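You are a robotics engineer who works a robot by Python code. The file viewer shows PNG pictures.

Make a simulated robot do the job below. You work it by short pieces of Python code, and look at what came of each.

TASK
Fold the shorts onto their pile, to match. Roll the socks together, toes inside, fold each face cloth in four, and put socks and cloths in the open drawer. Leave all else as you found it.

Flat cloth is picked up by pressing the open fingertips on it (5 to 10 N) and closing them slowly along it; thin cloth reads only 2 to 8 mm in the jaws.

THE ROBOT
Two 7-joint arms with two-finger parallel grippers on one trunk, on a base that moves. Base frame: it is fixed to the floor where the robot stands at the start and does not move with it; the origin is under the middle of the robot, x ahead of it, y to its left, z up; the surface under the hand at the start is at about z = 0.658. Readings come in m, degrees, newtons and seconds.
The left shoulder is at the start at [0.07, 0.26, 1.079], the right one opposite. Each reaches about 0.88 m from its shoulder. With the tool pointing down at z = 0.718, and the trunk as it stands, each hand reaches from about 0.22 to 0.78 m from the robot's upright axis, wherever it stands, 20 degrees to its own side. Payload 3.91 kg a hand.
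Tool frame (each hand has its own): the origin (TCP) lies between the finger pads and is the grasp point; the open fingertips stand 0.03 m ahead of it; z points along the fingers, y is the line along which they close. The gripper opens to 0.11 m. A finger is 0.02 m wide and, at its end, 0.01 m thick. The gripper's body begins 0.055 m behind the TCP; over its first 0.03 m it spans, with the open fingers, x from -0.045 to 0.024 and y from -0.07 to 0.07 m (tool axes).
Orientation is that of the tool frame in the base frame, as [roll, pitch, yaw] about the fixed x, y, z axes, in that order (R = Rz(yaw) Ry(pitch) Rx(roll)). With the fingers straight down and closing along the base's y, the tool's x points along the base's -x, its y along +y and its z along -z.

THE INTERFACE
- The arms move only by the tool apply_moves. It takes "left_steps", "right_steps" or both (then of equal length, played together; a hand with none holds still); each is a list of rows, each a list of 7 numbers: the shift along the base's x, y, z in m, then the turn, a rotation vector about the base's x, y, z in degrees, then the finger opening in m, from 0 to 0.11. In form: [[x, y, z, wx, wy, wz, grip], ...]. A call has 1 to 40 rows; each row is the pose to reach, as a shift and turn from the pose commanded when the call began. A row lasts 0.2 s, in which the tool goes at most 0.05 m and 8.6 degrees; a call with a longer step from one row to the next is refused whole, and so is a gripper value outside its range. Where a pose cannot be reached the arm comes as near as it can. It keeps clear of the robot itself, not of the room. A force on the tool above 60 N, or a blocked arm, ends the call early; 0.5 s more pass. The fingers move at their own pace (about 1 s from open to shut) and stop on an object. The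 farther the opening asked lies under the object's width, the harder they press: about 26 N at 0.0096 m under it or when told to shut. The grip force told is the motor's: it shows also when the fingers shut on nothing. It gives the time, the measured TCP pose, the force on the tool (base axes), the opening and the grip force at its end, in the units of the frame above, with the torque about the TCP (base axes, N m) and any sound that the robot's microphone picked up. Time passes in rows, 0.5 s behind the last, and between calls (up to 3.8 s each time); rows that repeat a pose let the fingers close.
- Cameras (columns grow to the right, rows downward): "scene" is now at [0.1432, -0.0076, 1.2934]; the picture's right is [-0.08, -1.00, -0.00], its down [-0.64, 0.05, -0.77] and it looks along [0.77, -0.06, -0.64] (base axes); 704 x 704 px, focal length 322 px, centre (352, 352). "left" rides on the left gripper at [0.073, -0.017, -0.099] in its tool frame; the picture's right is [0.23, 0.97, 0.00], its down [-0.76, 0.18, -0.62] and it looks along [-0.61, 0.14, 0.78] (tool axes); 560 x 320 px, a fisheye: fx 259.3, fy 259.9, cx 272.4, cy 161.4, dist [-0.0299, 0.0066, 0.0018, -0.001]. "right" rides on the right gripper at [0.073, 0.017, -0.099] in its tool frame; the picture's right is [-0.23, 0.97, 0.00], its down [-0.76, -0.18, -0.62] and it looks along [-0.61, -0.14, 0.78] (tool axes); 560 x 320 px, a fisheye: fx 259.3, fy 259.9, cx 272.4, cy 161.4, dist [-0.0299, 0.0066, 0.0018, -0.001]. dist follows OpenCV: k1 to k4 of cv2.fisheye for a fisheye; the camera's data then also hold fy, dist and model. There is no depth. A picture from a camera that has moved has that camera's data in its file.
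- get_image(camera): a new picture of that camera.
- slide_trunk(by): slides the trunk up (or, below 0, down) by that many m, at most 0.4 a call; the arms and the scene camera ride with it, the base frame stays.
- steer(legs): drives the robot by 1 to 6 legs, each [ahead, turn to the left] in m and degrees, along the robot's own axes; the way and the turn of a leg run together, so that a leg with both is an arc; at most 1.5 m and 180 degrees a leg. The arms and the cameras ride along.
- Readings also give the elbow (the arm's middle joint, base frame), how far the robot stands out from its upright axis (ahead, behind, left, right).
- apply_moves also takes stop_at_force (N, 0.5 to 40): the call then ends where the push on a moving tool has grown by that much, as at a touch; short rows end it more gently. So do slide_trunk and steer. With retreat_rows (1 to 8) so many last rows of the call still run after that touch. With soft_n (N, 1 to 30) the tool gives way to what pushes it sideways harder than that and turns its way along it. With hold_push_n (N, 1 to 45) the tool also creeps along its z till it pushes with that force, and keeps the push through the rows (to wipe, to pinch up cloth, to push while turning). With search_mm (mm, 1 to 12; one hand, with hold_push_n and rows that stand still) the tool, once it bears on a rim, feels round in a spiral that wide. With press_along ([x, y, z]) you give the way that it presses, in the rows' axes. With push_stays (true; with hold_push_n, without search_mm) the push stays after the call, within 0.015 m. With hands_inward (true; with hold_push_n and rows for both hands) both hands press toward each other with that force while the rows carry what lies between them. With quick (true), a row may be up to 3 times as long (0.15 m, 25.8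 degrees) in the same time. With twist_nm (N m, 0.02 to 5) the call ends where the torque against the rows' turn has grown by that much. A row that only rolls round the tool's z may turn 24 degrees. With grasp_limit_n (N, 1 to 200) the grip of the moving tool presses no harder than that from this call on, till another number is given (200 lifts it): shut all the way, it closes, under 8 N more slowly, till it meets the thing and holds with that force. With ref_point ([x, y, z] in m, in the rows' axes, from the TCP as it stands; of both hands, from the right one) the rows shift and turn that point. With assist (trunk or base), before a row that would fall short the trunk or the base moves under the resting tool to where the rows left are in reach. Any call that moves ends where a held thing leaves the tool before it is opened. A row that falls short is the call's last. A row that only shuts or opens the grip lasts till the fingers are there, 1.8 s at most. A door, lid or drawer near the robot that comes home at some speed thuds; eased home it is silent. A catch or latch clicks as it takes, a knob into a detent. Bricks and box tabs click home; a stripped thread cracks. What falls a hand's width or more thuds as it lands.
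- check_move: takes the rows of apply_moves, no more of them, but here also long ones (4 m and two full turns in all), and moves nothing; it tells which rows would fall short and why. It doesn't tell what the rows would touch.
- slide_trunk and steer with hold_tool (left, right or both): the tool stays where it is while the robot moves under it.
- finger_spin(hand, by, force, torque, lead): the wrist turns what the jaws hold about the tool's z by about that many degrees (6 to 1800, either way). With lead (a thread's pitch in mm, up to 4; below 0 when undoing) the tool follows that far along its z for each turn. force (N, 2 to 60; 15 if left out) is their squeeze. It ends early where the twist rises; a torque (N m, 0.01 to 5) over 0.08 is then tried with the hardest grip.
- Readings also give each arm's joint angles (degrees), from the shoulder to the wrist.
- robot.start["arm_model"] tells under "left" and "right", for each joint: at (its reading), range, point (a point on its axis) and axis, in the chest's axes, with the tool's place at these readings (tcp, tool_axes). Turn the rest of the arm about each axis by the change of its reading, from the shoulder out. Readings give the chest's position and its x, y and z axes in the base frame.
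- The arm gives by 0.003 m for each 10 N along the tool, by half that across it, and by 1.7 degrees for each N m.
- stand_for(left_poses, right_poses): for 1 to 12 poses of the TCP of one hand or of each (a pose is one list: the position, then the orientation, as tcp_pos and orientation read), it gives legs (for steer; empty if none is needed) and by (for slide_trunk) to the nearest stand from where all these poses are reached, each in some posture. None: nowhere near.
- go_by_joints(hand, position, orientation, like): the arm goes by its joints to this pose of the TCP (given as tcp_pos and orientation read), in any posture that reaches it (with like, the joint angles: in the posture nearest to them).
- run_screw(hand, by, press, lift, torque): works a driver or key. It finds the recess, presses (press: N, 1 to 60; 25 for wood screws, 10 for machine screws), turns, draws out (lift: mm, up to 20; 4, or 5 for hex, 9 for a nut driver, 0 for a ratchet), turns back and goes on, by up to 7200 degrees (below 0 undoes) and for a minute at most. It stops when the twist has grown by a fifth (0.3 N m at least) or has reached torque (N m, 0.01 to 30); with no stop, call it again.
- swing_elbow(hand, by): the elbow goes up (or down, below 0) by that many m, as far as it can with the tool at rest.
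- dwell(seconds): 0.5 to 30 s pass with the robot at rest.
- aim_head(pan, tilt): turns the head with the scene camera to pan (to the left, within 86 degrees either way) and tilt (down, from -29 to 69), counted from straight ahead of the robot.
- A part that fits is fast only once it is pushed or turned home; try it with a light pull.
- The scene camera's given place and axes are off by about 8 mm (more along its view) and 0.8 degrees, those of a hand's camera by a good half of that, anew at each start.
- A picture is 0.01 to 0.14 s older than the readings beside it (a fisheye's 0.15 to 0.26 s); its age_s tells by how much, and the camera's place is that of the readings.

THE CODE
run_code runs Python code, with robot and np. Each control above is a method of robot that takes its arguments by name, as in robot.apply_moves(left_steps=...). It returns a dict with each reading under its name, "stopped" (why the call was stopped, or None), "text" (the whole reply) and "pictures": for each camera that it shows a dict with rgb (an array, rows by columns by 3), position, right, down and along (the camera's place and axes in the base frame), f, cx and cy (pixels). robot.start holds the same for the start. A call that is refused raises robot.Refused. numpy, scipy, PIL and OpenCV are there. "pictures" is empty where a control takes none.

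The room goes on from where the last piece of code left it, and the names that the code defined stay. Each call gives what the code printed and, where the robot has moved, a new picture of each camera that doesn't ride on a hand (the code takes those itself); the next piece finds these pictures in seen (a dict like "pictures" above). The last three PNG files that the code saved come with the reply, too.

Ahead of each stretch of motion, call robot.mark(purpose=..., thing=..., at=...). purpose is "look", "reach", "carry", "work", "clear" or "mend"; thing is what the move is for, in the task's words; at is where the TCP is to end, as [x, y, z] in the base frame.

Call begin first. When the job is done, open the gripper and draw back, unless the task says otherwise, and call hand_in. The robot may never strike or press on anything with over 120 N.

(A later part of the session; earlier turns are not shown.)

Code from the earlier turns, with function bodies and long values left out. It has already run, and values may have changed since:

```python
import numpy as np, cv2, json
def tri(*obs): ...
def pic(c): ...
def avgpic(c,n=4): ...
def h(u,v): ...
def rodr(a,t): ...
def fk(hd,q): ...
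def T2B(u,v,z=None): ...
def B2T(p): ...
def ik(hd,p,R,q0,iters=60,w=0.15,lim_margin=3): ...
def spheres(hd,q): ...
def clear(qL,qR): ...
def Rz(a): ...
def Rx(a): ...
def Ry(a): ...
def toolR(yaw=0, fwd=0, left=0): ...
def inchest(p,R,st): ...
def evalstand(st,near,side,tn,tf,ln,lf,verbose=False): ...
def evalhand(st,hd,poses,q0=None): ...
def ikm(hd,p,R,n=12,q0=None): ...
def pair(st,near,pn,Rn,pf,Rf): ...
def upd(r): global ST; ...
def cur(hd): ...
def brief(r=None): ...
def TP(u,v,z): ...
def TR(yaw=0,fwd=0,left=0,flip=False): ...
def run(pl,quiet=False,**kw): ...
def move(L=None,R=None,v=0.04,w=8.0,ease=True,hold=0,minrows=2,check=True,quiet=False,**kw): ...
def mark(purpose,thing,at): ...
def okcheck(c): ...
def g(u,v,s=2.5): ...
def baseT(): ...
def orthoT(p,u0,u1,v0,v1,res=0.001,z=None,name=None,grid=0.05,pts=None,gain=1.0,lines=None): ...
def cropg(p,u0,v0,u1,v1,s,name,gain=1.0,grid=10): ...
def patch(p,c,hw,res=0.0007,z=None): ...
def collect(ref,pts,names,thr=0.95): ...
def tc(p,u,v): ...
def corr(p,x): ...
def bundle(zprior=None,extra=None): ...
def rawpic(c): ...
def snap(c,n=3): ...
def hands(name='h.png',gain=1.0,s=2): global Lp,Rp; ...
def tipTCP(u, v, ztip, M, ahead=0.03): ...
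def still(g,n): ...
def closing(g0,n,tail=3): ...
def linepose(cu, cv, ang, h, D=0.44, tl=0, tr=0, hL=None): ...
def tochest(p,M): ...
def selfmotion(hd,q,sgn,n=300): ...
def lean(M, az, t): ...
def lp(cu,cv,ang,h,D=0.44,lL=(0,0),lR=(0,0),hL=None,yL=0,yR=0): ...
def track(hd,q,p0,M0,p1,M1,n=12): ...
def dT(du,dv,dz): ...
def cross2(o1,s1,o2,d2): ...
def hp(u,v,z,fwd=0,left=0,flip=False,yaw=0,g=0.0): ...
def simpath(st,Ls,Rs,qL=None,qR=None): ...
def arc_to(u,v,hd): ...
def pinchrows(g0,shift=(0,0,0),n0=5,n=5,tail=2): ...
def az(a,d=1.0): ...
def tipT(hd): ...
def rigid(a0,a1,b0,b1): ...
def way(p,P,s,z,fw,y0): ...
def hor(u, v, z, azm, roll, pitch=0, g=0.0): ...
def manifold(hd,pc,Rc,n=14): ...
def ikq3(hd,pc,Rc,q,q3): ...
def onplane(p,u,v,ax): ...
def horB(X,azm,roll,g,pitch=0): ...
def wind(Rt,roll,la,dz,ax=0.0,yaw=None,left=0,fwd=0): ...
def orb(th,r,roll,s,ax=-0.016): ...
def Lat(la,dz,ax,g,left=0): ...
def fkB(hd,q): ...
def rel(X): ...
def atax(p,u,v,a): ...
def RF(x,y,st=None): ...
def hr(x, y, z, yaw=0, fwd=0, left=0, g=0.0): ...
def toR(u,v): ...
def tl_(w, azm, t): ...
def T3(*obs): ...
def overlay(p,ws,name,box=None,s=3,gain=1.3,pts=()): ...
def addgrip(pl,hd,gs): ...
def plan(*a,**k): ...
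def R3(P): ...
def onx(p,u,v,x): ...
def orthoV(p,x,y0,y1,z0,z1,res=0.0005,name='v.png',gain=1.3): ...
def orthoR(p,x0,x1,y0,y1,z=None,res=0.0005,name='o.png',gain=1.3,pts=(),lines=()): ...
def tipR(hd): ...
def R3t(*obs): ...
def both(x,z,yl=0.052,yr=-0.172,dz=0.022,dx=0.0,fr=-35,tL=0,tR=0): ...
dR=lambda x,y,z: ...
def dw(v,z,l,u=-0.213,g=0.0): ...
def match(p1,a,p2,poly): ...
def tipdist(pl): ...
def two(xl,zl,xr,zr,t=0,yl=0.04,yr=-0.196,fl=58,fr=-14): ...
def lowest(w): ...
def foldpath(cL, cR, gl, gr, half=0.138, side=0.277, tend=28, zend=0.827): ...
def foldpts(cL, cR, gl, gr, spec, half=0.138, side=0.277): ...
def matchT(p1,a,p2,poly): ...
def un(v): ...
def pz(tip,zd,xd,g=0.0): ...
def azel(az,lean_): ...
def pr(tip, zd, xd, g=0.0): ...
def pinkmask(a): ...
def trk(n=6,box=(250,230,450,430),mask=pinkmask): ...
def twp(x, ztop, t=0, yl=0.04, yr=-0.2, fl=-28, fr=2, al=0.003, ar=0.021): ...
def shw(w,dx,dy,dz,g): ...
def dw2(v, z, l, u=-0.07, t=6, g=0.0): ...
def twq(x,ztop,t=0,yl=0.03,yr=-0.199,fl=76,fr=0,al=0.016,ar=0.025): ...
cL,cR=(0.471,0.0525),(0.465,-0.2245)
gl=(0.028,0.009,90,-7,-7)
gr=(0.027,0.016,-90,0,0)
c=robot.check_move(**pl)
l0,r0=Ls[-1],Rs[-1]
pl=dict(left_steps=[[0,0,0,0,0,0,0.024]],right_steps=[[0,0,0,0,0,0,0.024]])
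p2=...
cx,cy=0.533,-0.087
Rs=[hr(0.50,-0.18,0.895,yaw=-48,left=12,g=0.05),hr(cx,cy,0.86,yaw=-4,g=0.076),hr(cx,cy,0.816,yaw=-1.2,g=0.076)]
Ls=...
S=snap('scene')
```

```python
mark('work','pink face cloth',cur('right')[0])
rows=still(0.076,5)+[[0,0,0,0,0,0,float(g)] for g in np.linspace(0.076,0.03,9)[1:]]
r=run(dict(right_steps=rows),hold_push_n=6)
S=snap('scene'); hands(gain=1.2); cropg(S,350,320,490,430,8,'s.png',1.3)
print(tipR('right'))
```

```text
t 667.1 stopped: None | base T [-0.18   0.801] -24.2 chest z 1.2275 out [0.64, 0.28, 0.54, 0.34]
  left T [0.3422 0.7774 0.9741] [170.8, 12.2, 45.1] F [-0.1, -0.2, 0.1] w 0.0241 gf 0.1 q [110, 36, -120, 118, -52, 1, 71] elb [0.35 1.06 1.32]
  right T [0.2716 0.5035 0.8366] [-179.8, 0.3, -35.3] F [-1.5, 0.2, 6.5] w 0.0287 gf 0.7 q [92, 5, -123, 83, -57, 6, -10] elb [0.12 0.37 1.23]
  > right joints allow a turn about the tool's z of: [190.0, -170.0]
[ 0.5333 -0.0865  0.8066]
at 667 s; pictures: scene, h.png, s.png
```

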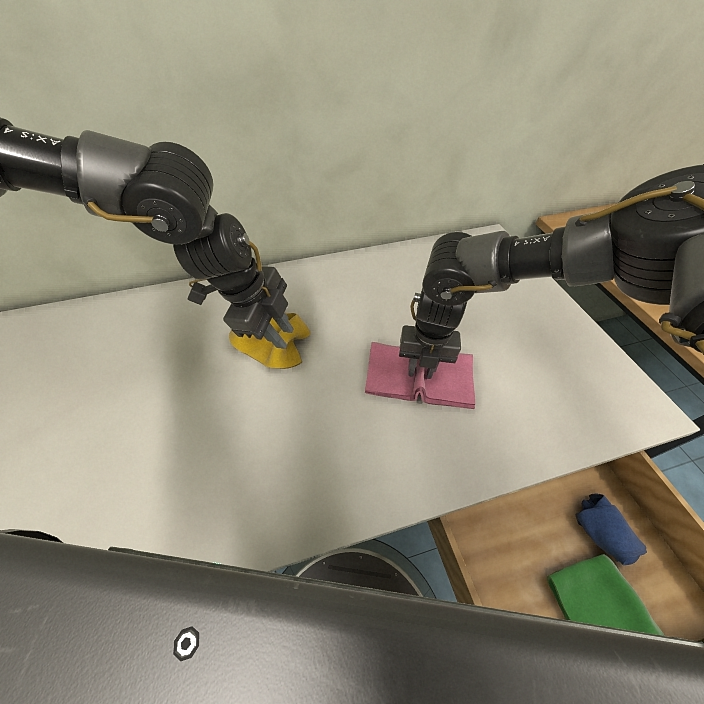

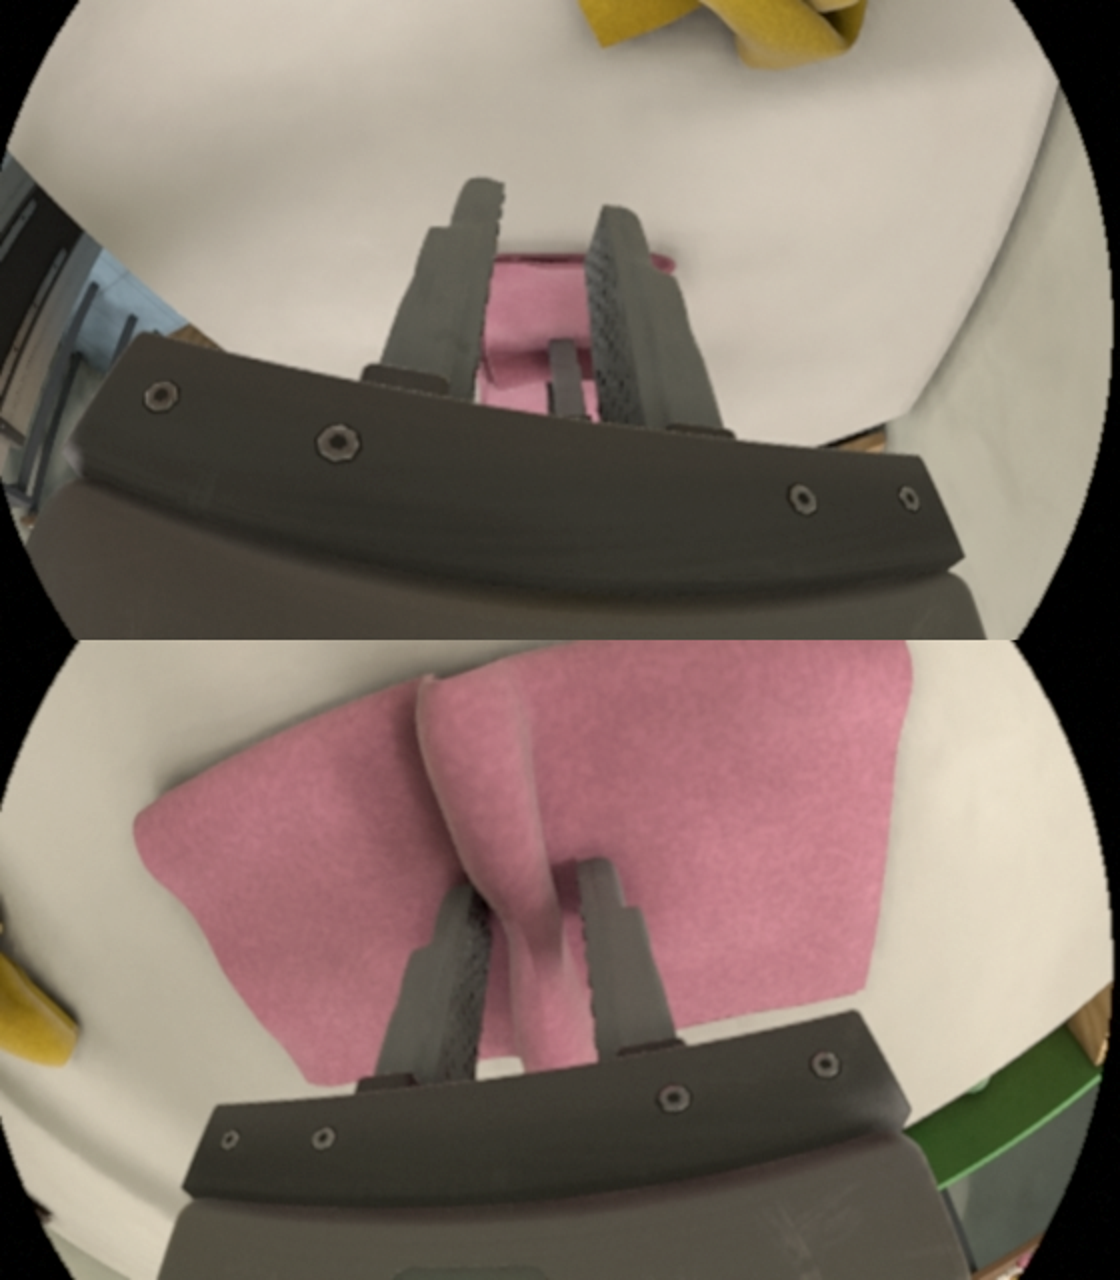

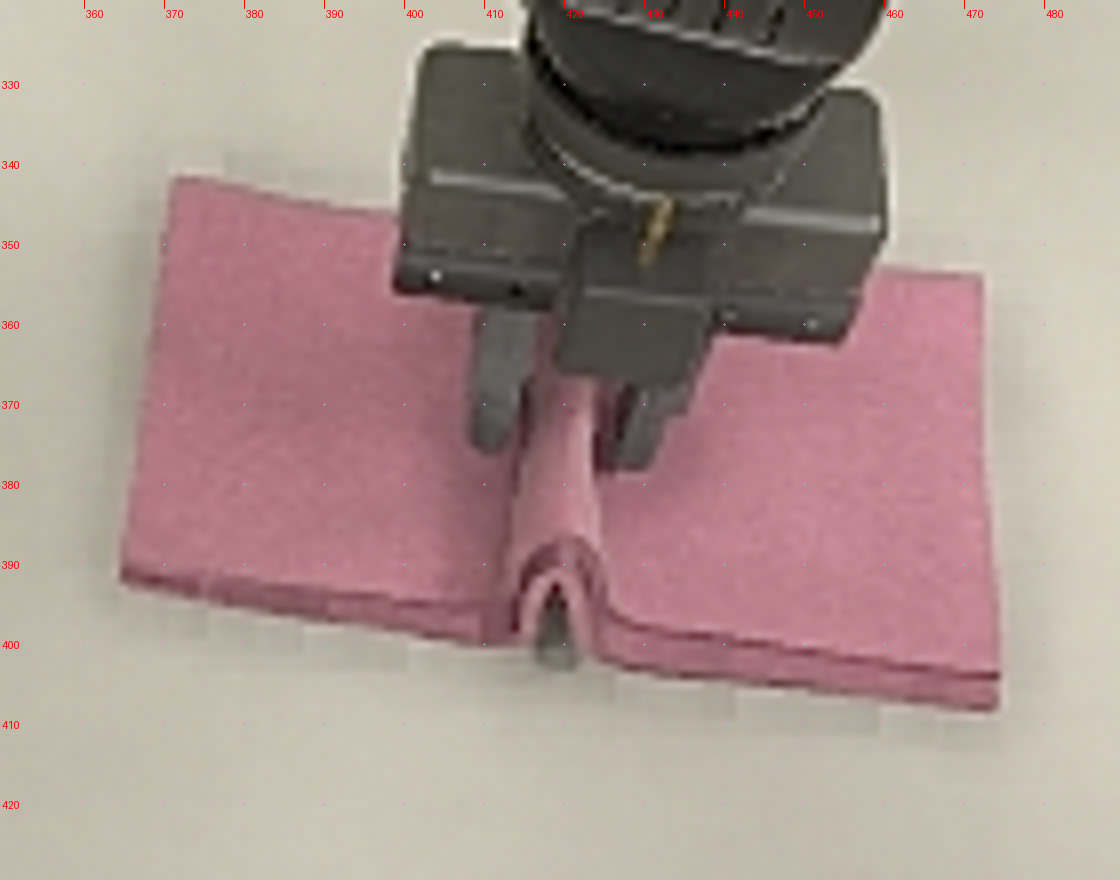

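```python
Rp=snap('right',5); Lp=snap('left',5)
cropg(Rp,170,0,340,220,6,'r.png',1.0)
cropg(Lp,225,110,345,215,9,'l.png',1.0)
```

```text
at 667 s; pictures: r.png, l.png
```

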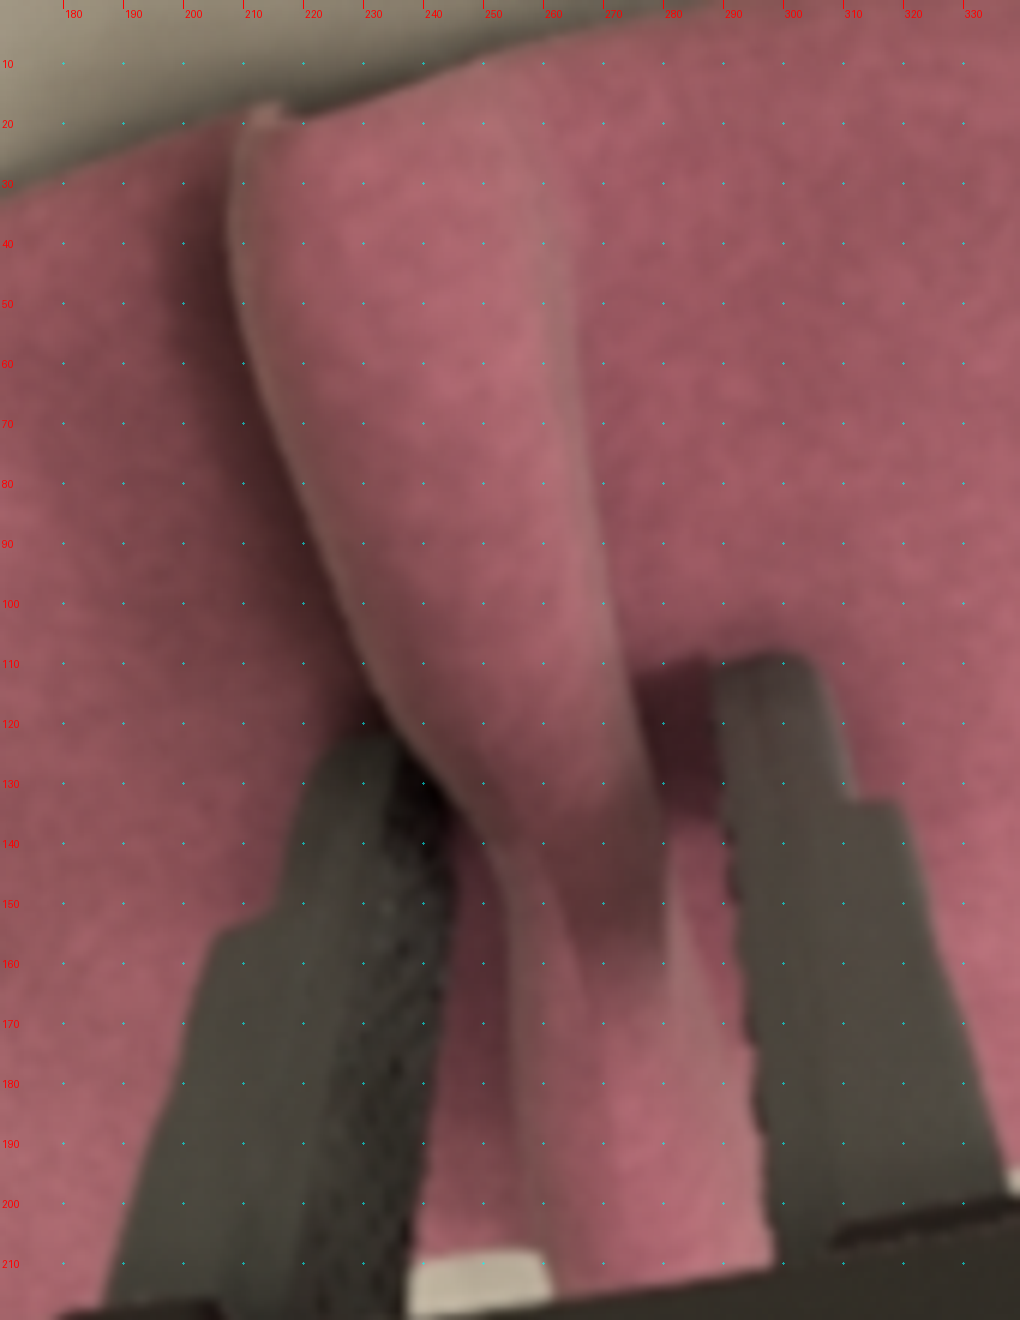

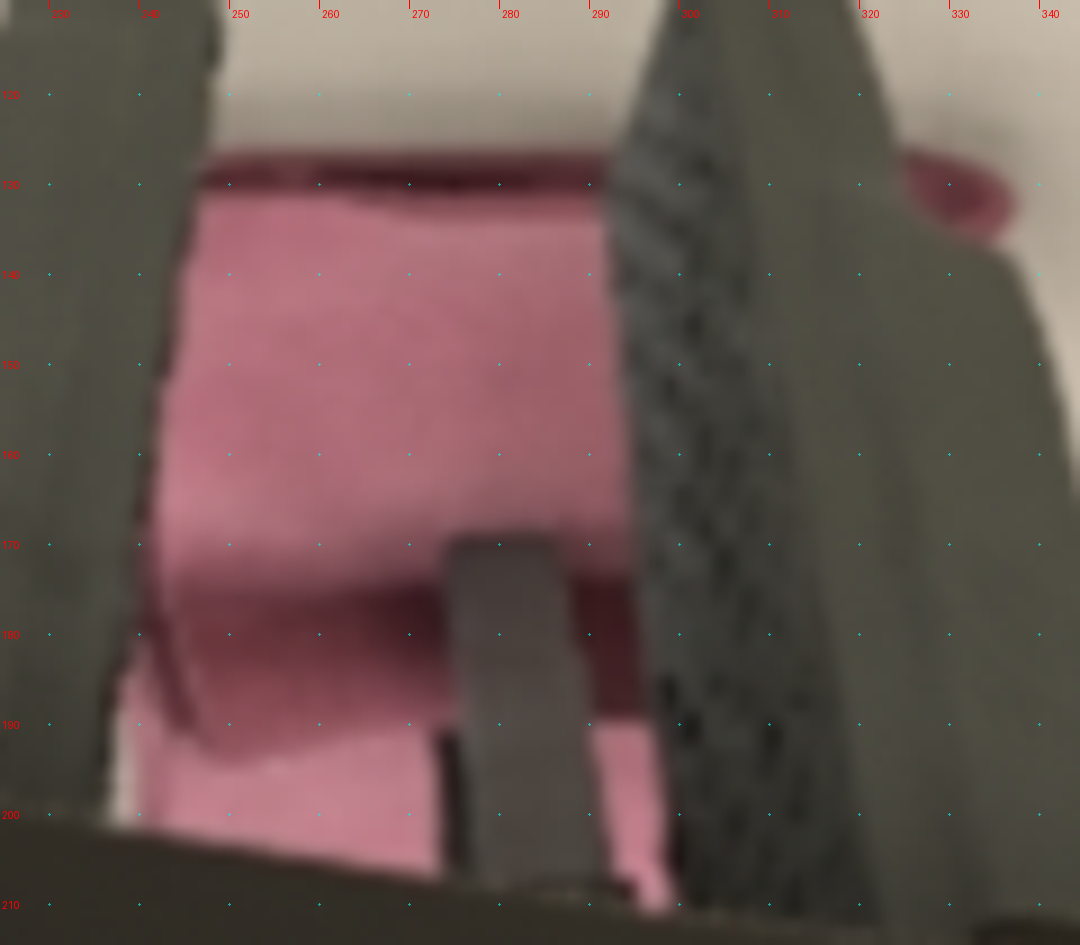

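```python
rows=[[0,0,0,0,0,0,float(g)] for g in (0.025,0.02,0.015,0.01,0.005,0.0,0.0)]
r=run(dict(right_steps=rows),hold_push_n=5,grasp_limit_n=4)
S=snap('scene'); Rp=snap('right'); cropg(S,350,320,490,430,8,'s.png',1.3); cropg(Rp,170,0,340,220,5,'r.png',1.0)
print(tipR('right'))
```

```text
t 669.9 stopped: None | base T [-0.18   0.801] -24.2 chest z 1.2275 out [0.64, 0.28, 0.54, 0.34]
  left T [0.3425 0.7775 0.974 ] [170.8, 12.3, 45.1] F [0.1, -0.2, 0.2] w 0.0241 gf 0.1 q [110, 36, -120, 118, -52, 1, 71] elb [0.35 1.06 1.32]
  right T [0.2715 0.5035 0.837 ] [-179.6, -0.1, -35.2] F [-0.5, 1.0, 4.7] w 0.0206 gf 2.8 q [92, 5, -123, 84, -57, 6, -10] elb [0.12 0.37 1.23]
  > right joints allow a turn about the tool's z of: [190.0, -170.0]
[ 0.5335 -0.0864  0.807 ]
at 670 s; pictures: scene, s.png, r.png
```

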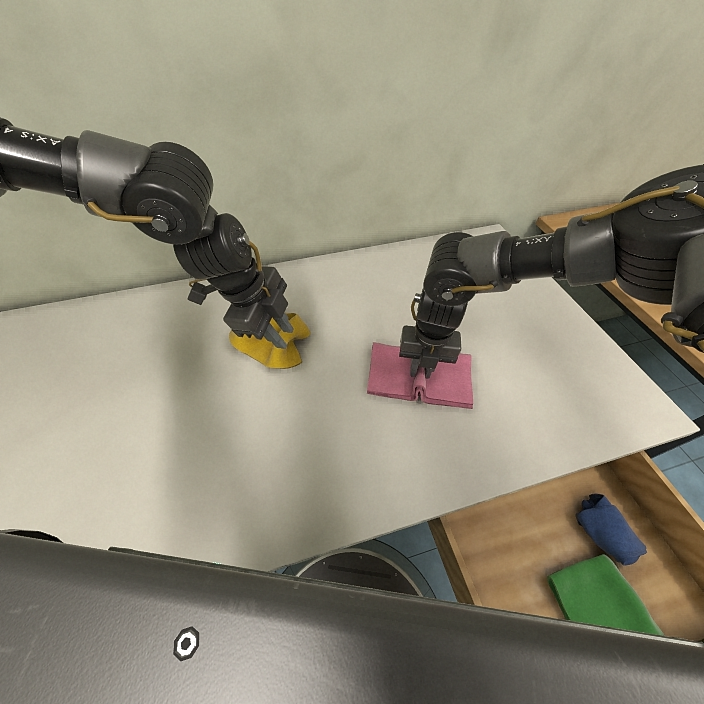

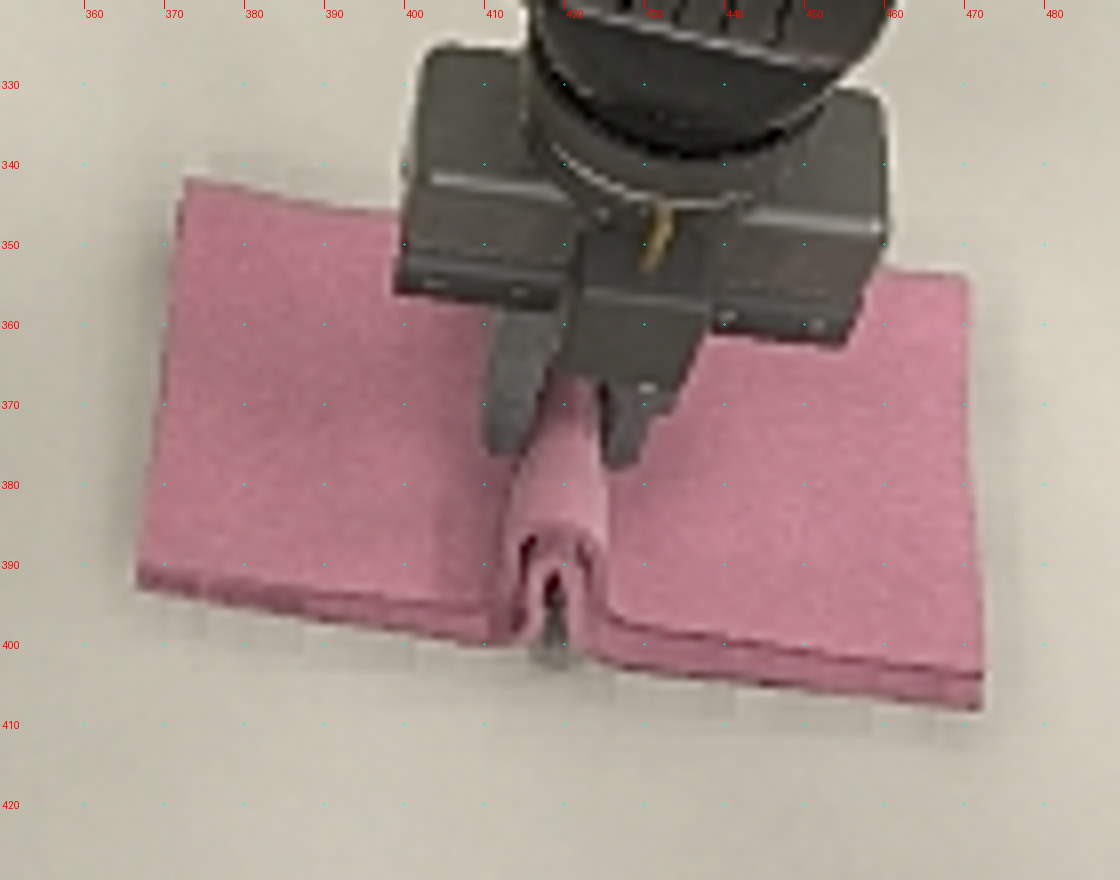

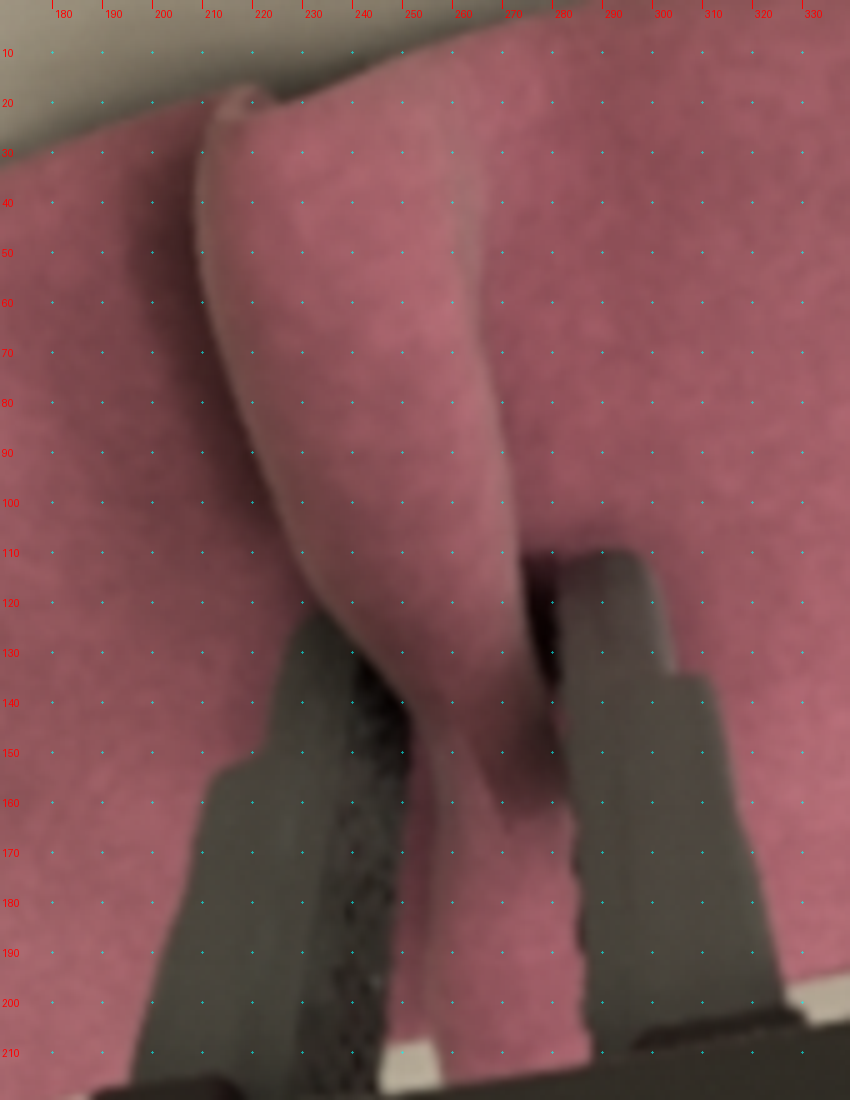

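```python
q=robot.get_image(camera='right'); print(q.keys()); print(q['text'][:1500])
cropg(q['pictures']['right'],170,0,340,220,5,'r.png',1.0)
```

```text
dict_keys(['stopped', 'text', 'taken', 'pictures'])
taken
at 670 s; pictures: r.png
```

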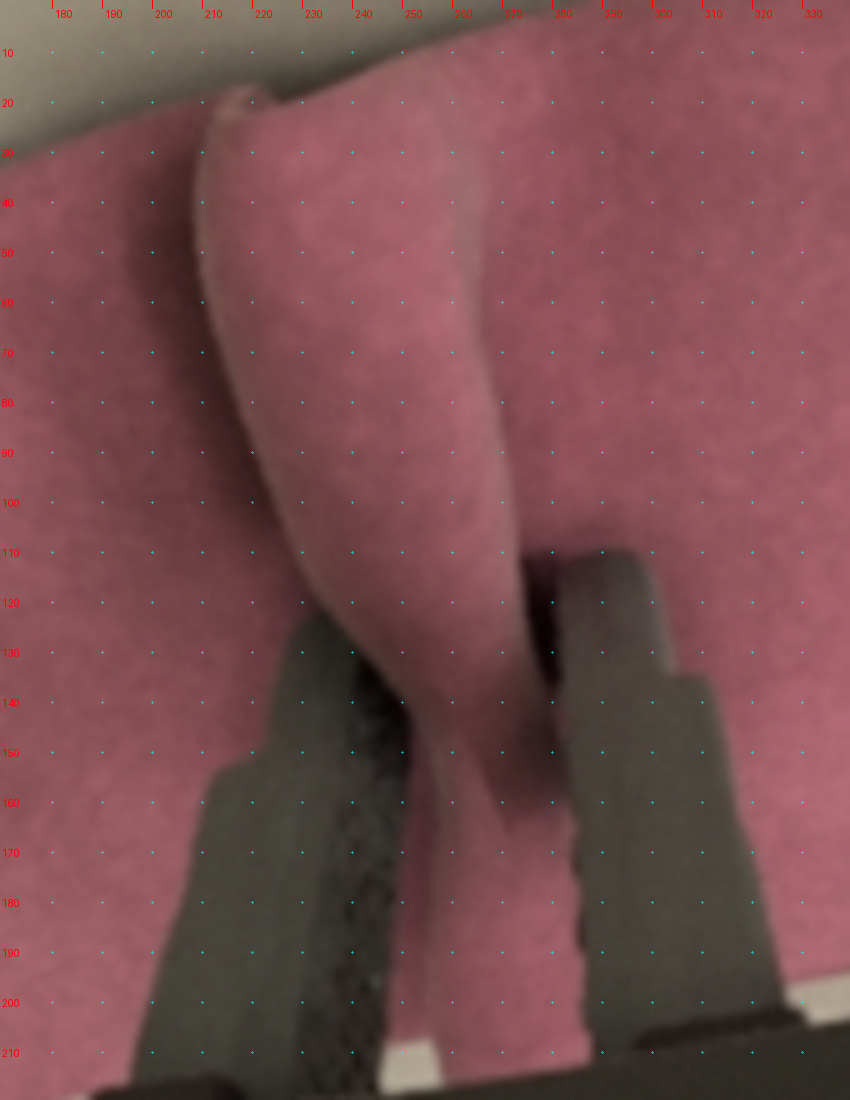

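```python
rows=[[0,0,0.0006,0,0,0,0.0],[0,0,0.0012,0,0,0,0.0]]+[[0,0,0.0012,0,0,0,0.0]]*3
r=run(dict(right_steps=rows),grasp_limit_n=6)
S=snap('scene'); Rp=snap('right'); cropg(S,350,320,490,430,8,'s.png',1.3); cropg(Rp,170,0,340,220,5,'r.png',1.0)
print(tipR('right'))
```

```text
t 671.0 stopped: None | base T [-0.18   0.801] -24.1 chest z 1.2275 out [0.64, 0.28, 0.54, 0.34]
  left T [0.3427 0.7775 0.9738] [170.8, 12.3, 45.1] F [0.1, -0.1, 0.1] w 0.0241 gf 0.1 q [110, 36, -120, 118, -52, 1, 71] elb [0.35 1.06 1.32]
  right T [0.2713 0.5038 0.8372] [180.0, -0.2, -35.2] F [0.9, 0.3, 4.4] w 0.0154 gf 3.3 q [92, 5, -123, 84, -57, 6, -9] elb [0.12 0.37 1.23]
  > right joints allow a turn about the tool's z of: [190.0, -170.0]
[ 0.533  -0.0873  0.8072]
at 671 s; pictures: scene, s.png, r.png
```

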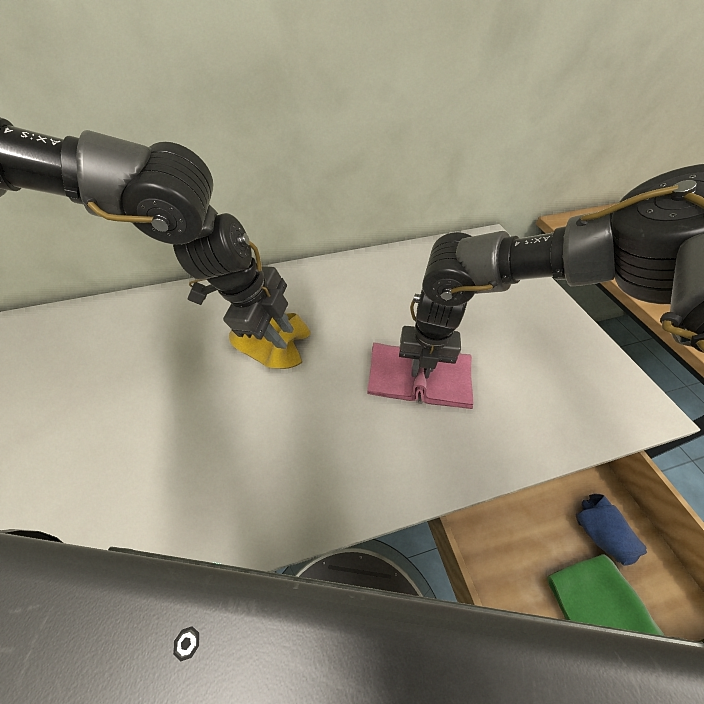

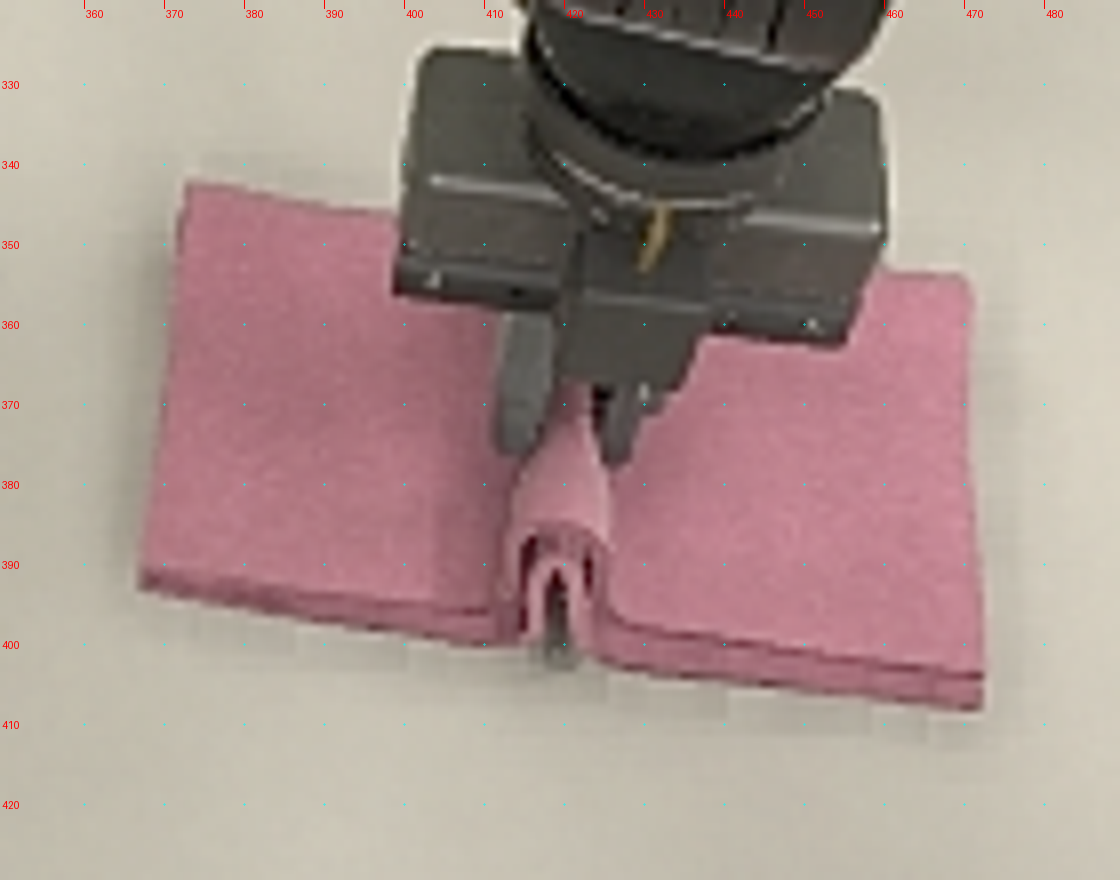

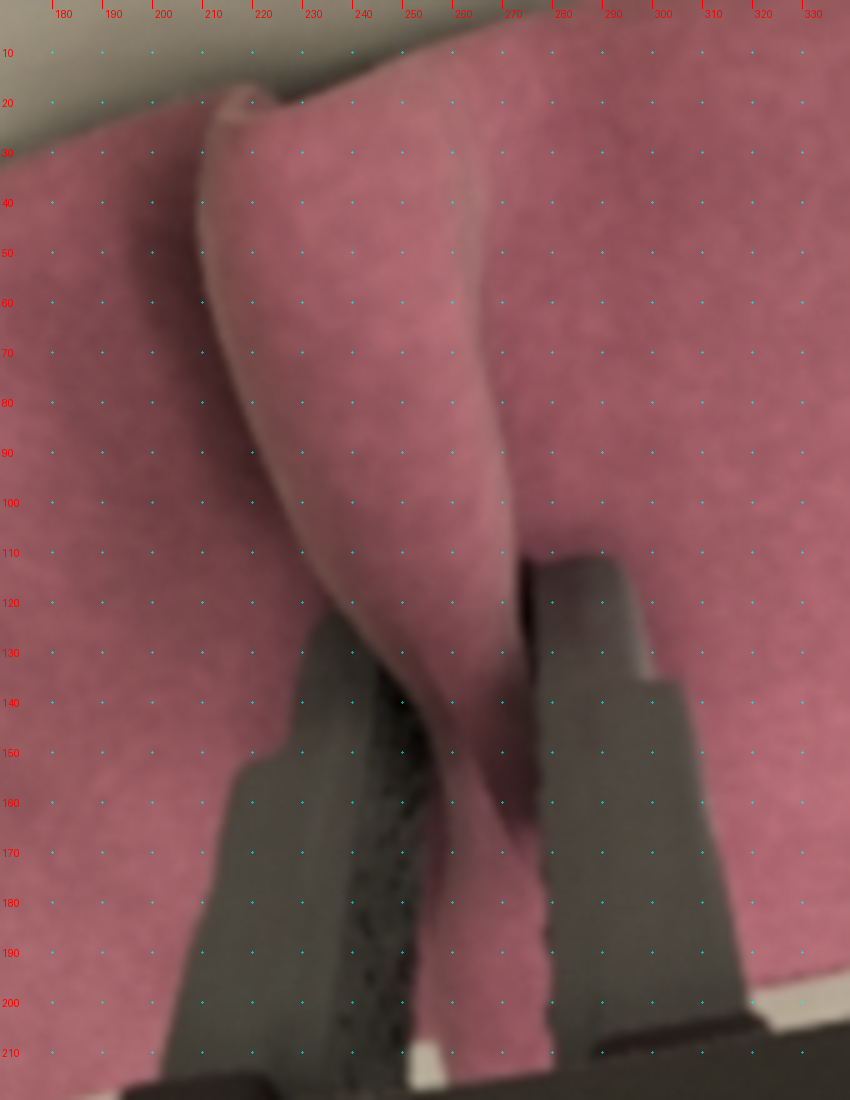

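```python
Rs=[hr(cx,cy,0.812,yaw=-1.2),hr(cx,cy,0.86,yaw=-1.2),hr(cx-0.005,cy,0.925,yaw=-4),hr(0.50,cy+0.005,0.965,yaw=-30),hr(0.455,-0.078,0.975,yaw=-59)]
p1=plan(None,Rs,v=0.016,w=6)
pl=dict(right_steps=[[0,0,0.002,0,0,0,0.0],[0,0,0.004,0,0,0,0.0]]+[r_ for r_ in p1['right_steps'] if r_[2]>0.005])
print(len(pl['right_steps']),np.array(pl['right_steps'])[:6,:3].round(3),robot.check_move(**pl)['text'][:200])
mark('work','pink face cloth',Rs[-1][0])
r=run(pl)
S=snap('scene'); Rp=snap('right'); Lp=snap('left'); cropg(S,360,290,500,440,7,'s.png',1.4); cropg(Rp,130,0,400,220,4,'r.png',1.0); cropg(Lp,130,50,400,220,4,'l.png',1.0)
```

```text
21 [[0.    0.    0.002]
 [0.    0.    0.004]
 [0.    0.    0.006]
 [0.    0.    0.018]
 [0.    0.    0.033]
 [0.    0.    0.049]] every row is in reach
t 675.6 stopped: None | base T [-0.18   0.801] -24.2 chest z 1.2281 out [0.54, 0.28, 0.54, 0.37]
  left T [0.3432 0.7768 0.9736] [170.8, 12.3, 45.1] F [0.1, -0.2, -0.2] w 0.0241 gf 0.0 q [110, 36, -120, 118, -52, 1, 71] elb [0.35 1.06 1.32]
  right T [0.2039 0.5434 1.0031] [180.0, 0.3, -93.1] F [-0.2, 0.1, -0.4] w 0.0123 gf 3.9 q [108, 11, -107, 111, -71, 12, 68] elb [0.09 0.35 1.34]
  > right joints allow a turn about the tool's z of: [100.0, -250.0]
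at 676 s; pictures: scene, s.png, r.png, l.png
```

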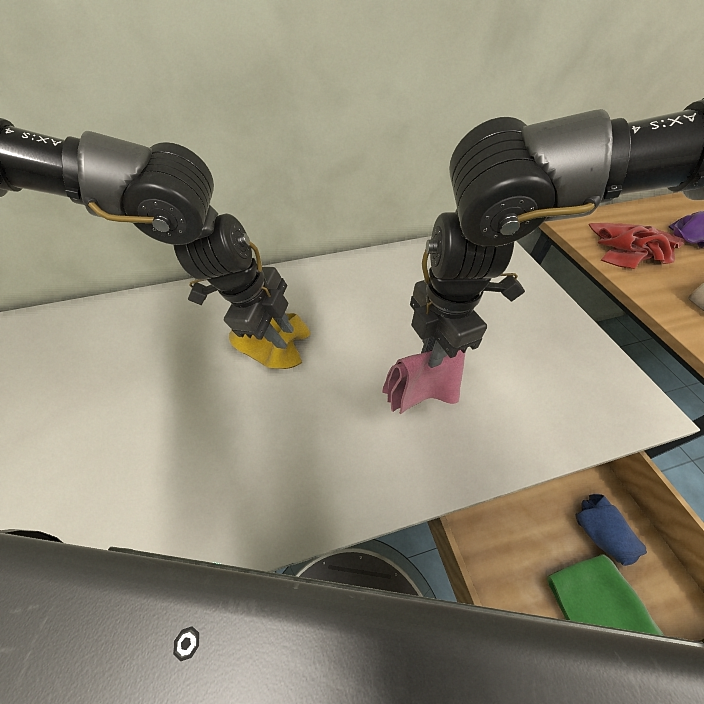

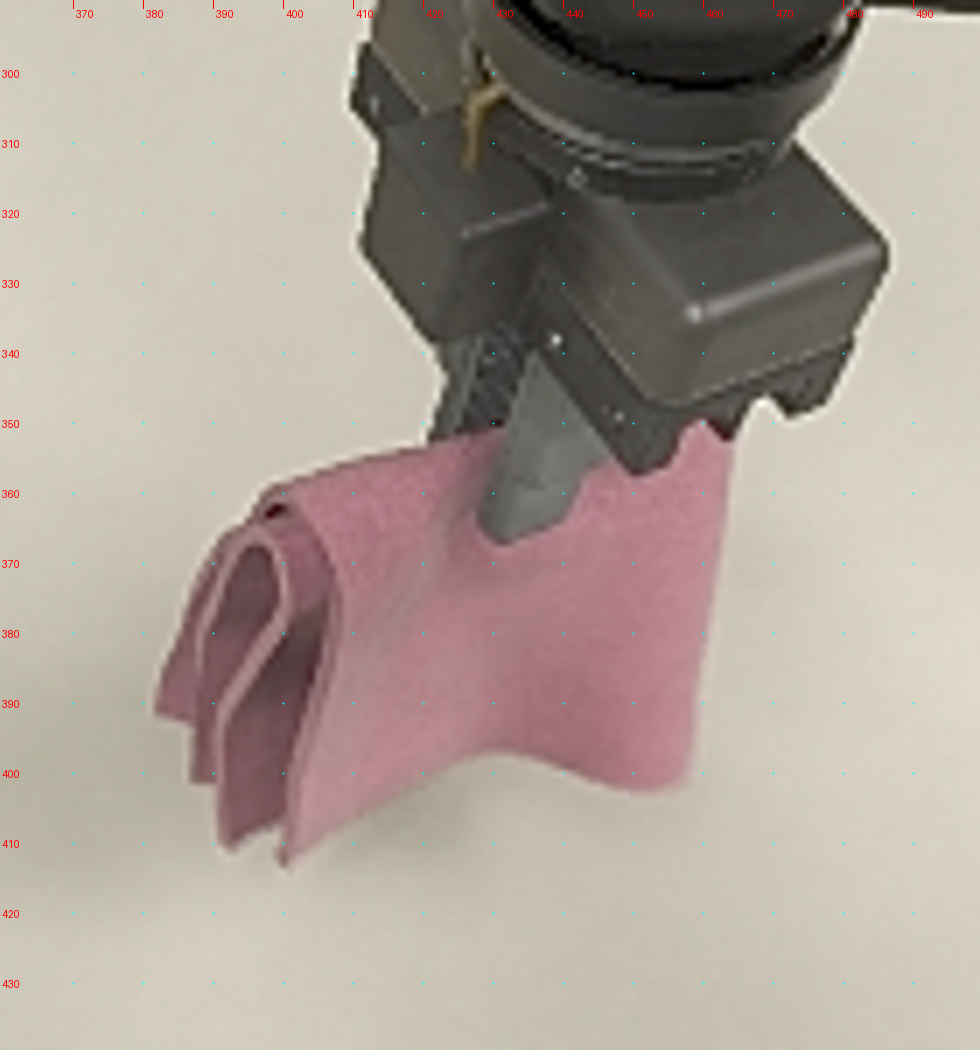

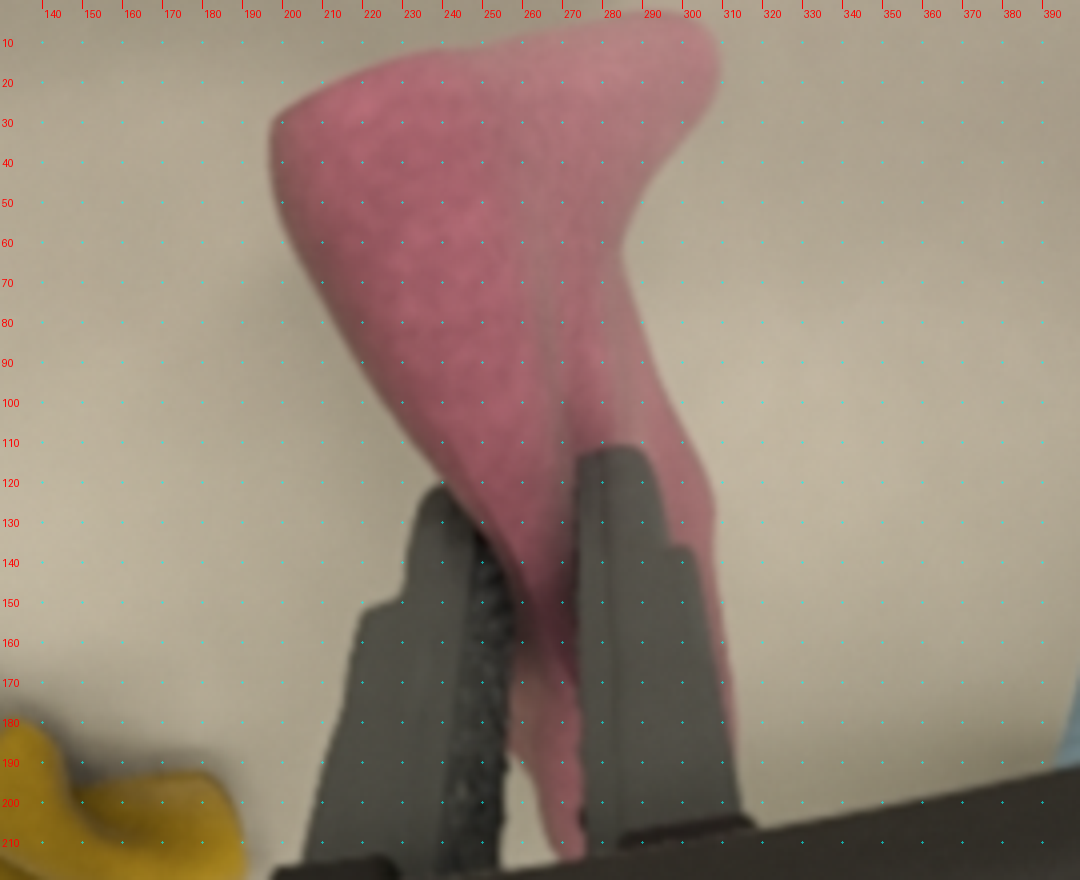

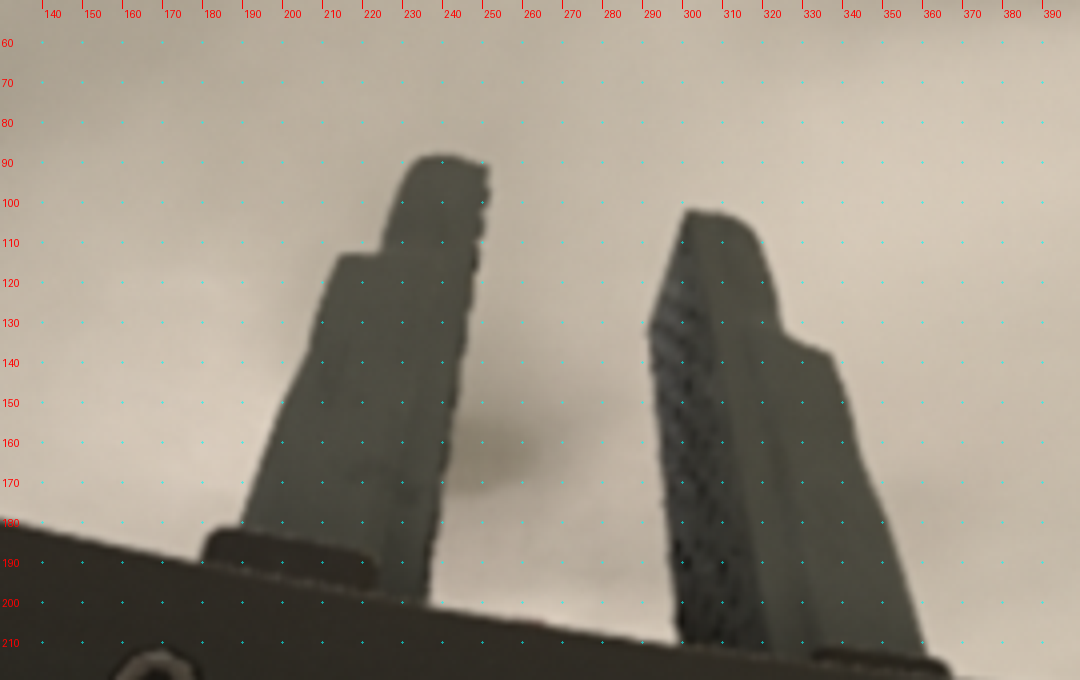

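```python
mark('carry','pink face cloth',dw2(0.335,0.687,26,-0.06)[0])
r=upd(robot.steer(legs=[[-0.035,-37]])); brief(r)
S=snap('scene',2); cropg(S,360,290,500,440,7,'s.png',1.4)
orthoT(S,-0.32,0.02,0.12,0.58,res=0.0005,z=0.67,name='o.png',gain=1.4)
print(tipT('right'))
```

```text
t 678.6 stopped: None | base T [-0.209  0.823] -61.6 chest z 1.2281 out [0.54, 0.28, 0.54, 0.37]
  left T [0.1947 0.4837 0.9743] [170.8, 12.2, 7.6] F [0.0, -0.2, 0.0] w 0.0241 gf 0.1 q [110, 36, -120, 118, -52, 1, 71] elb [0.38 0.71 1.32]
  right T [-0.0578  0.3835  1.0033] [179.9, 0.3, -131.0] F [-0.1, 0.3, -0.4] w 0.0119 gf 3.8 q [108, 11, -107, 110, -71, 12, 68] elb [-0.27  0.3   1.34]
[-0.05775463  0.38363579  0.97330046]
at 679 s; pictures: scene, s.png, o.png
```

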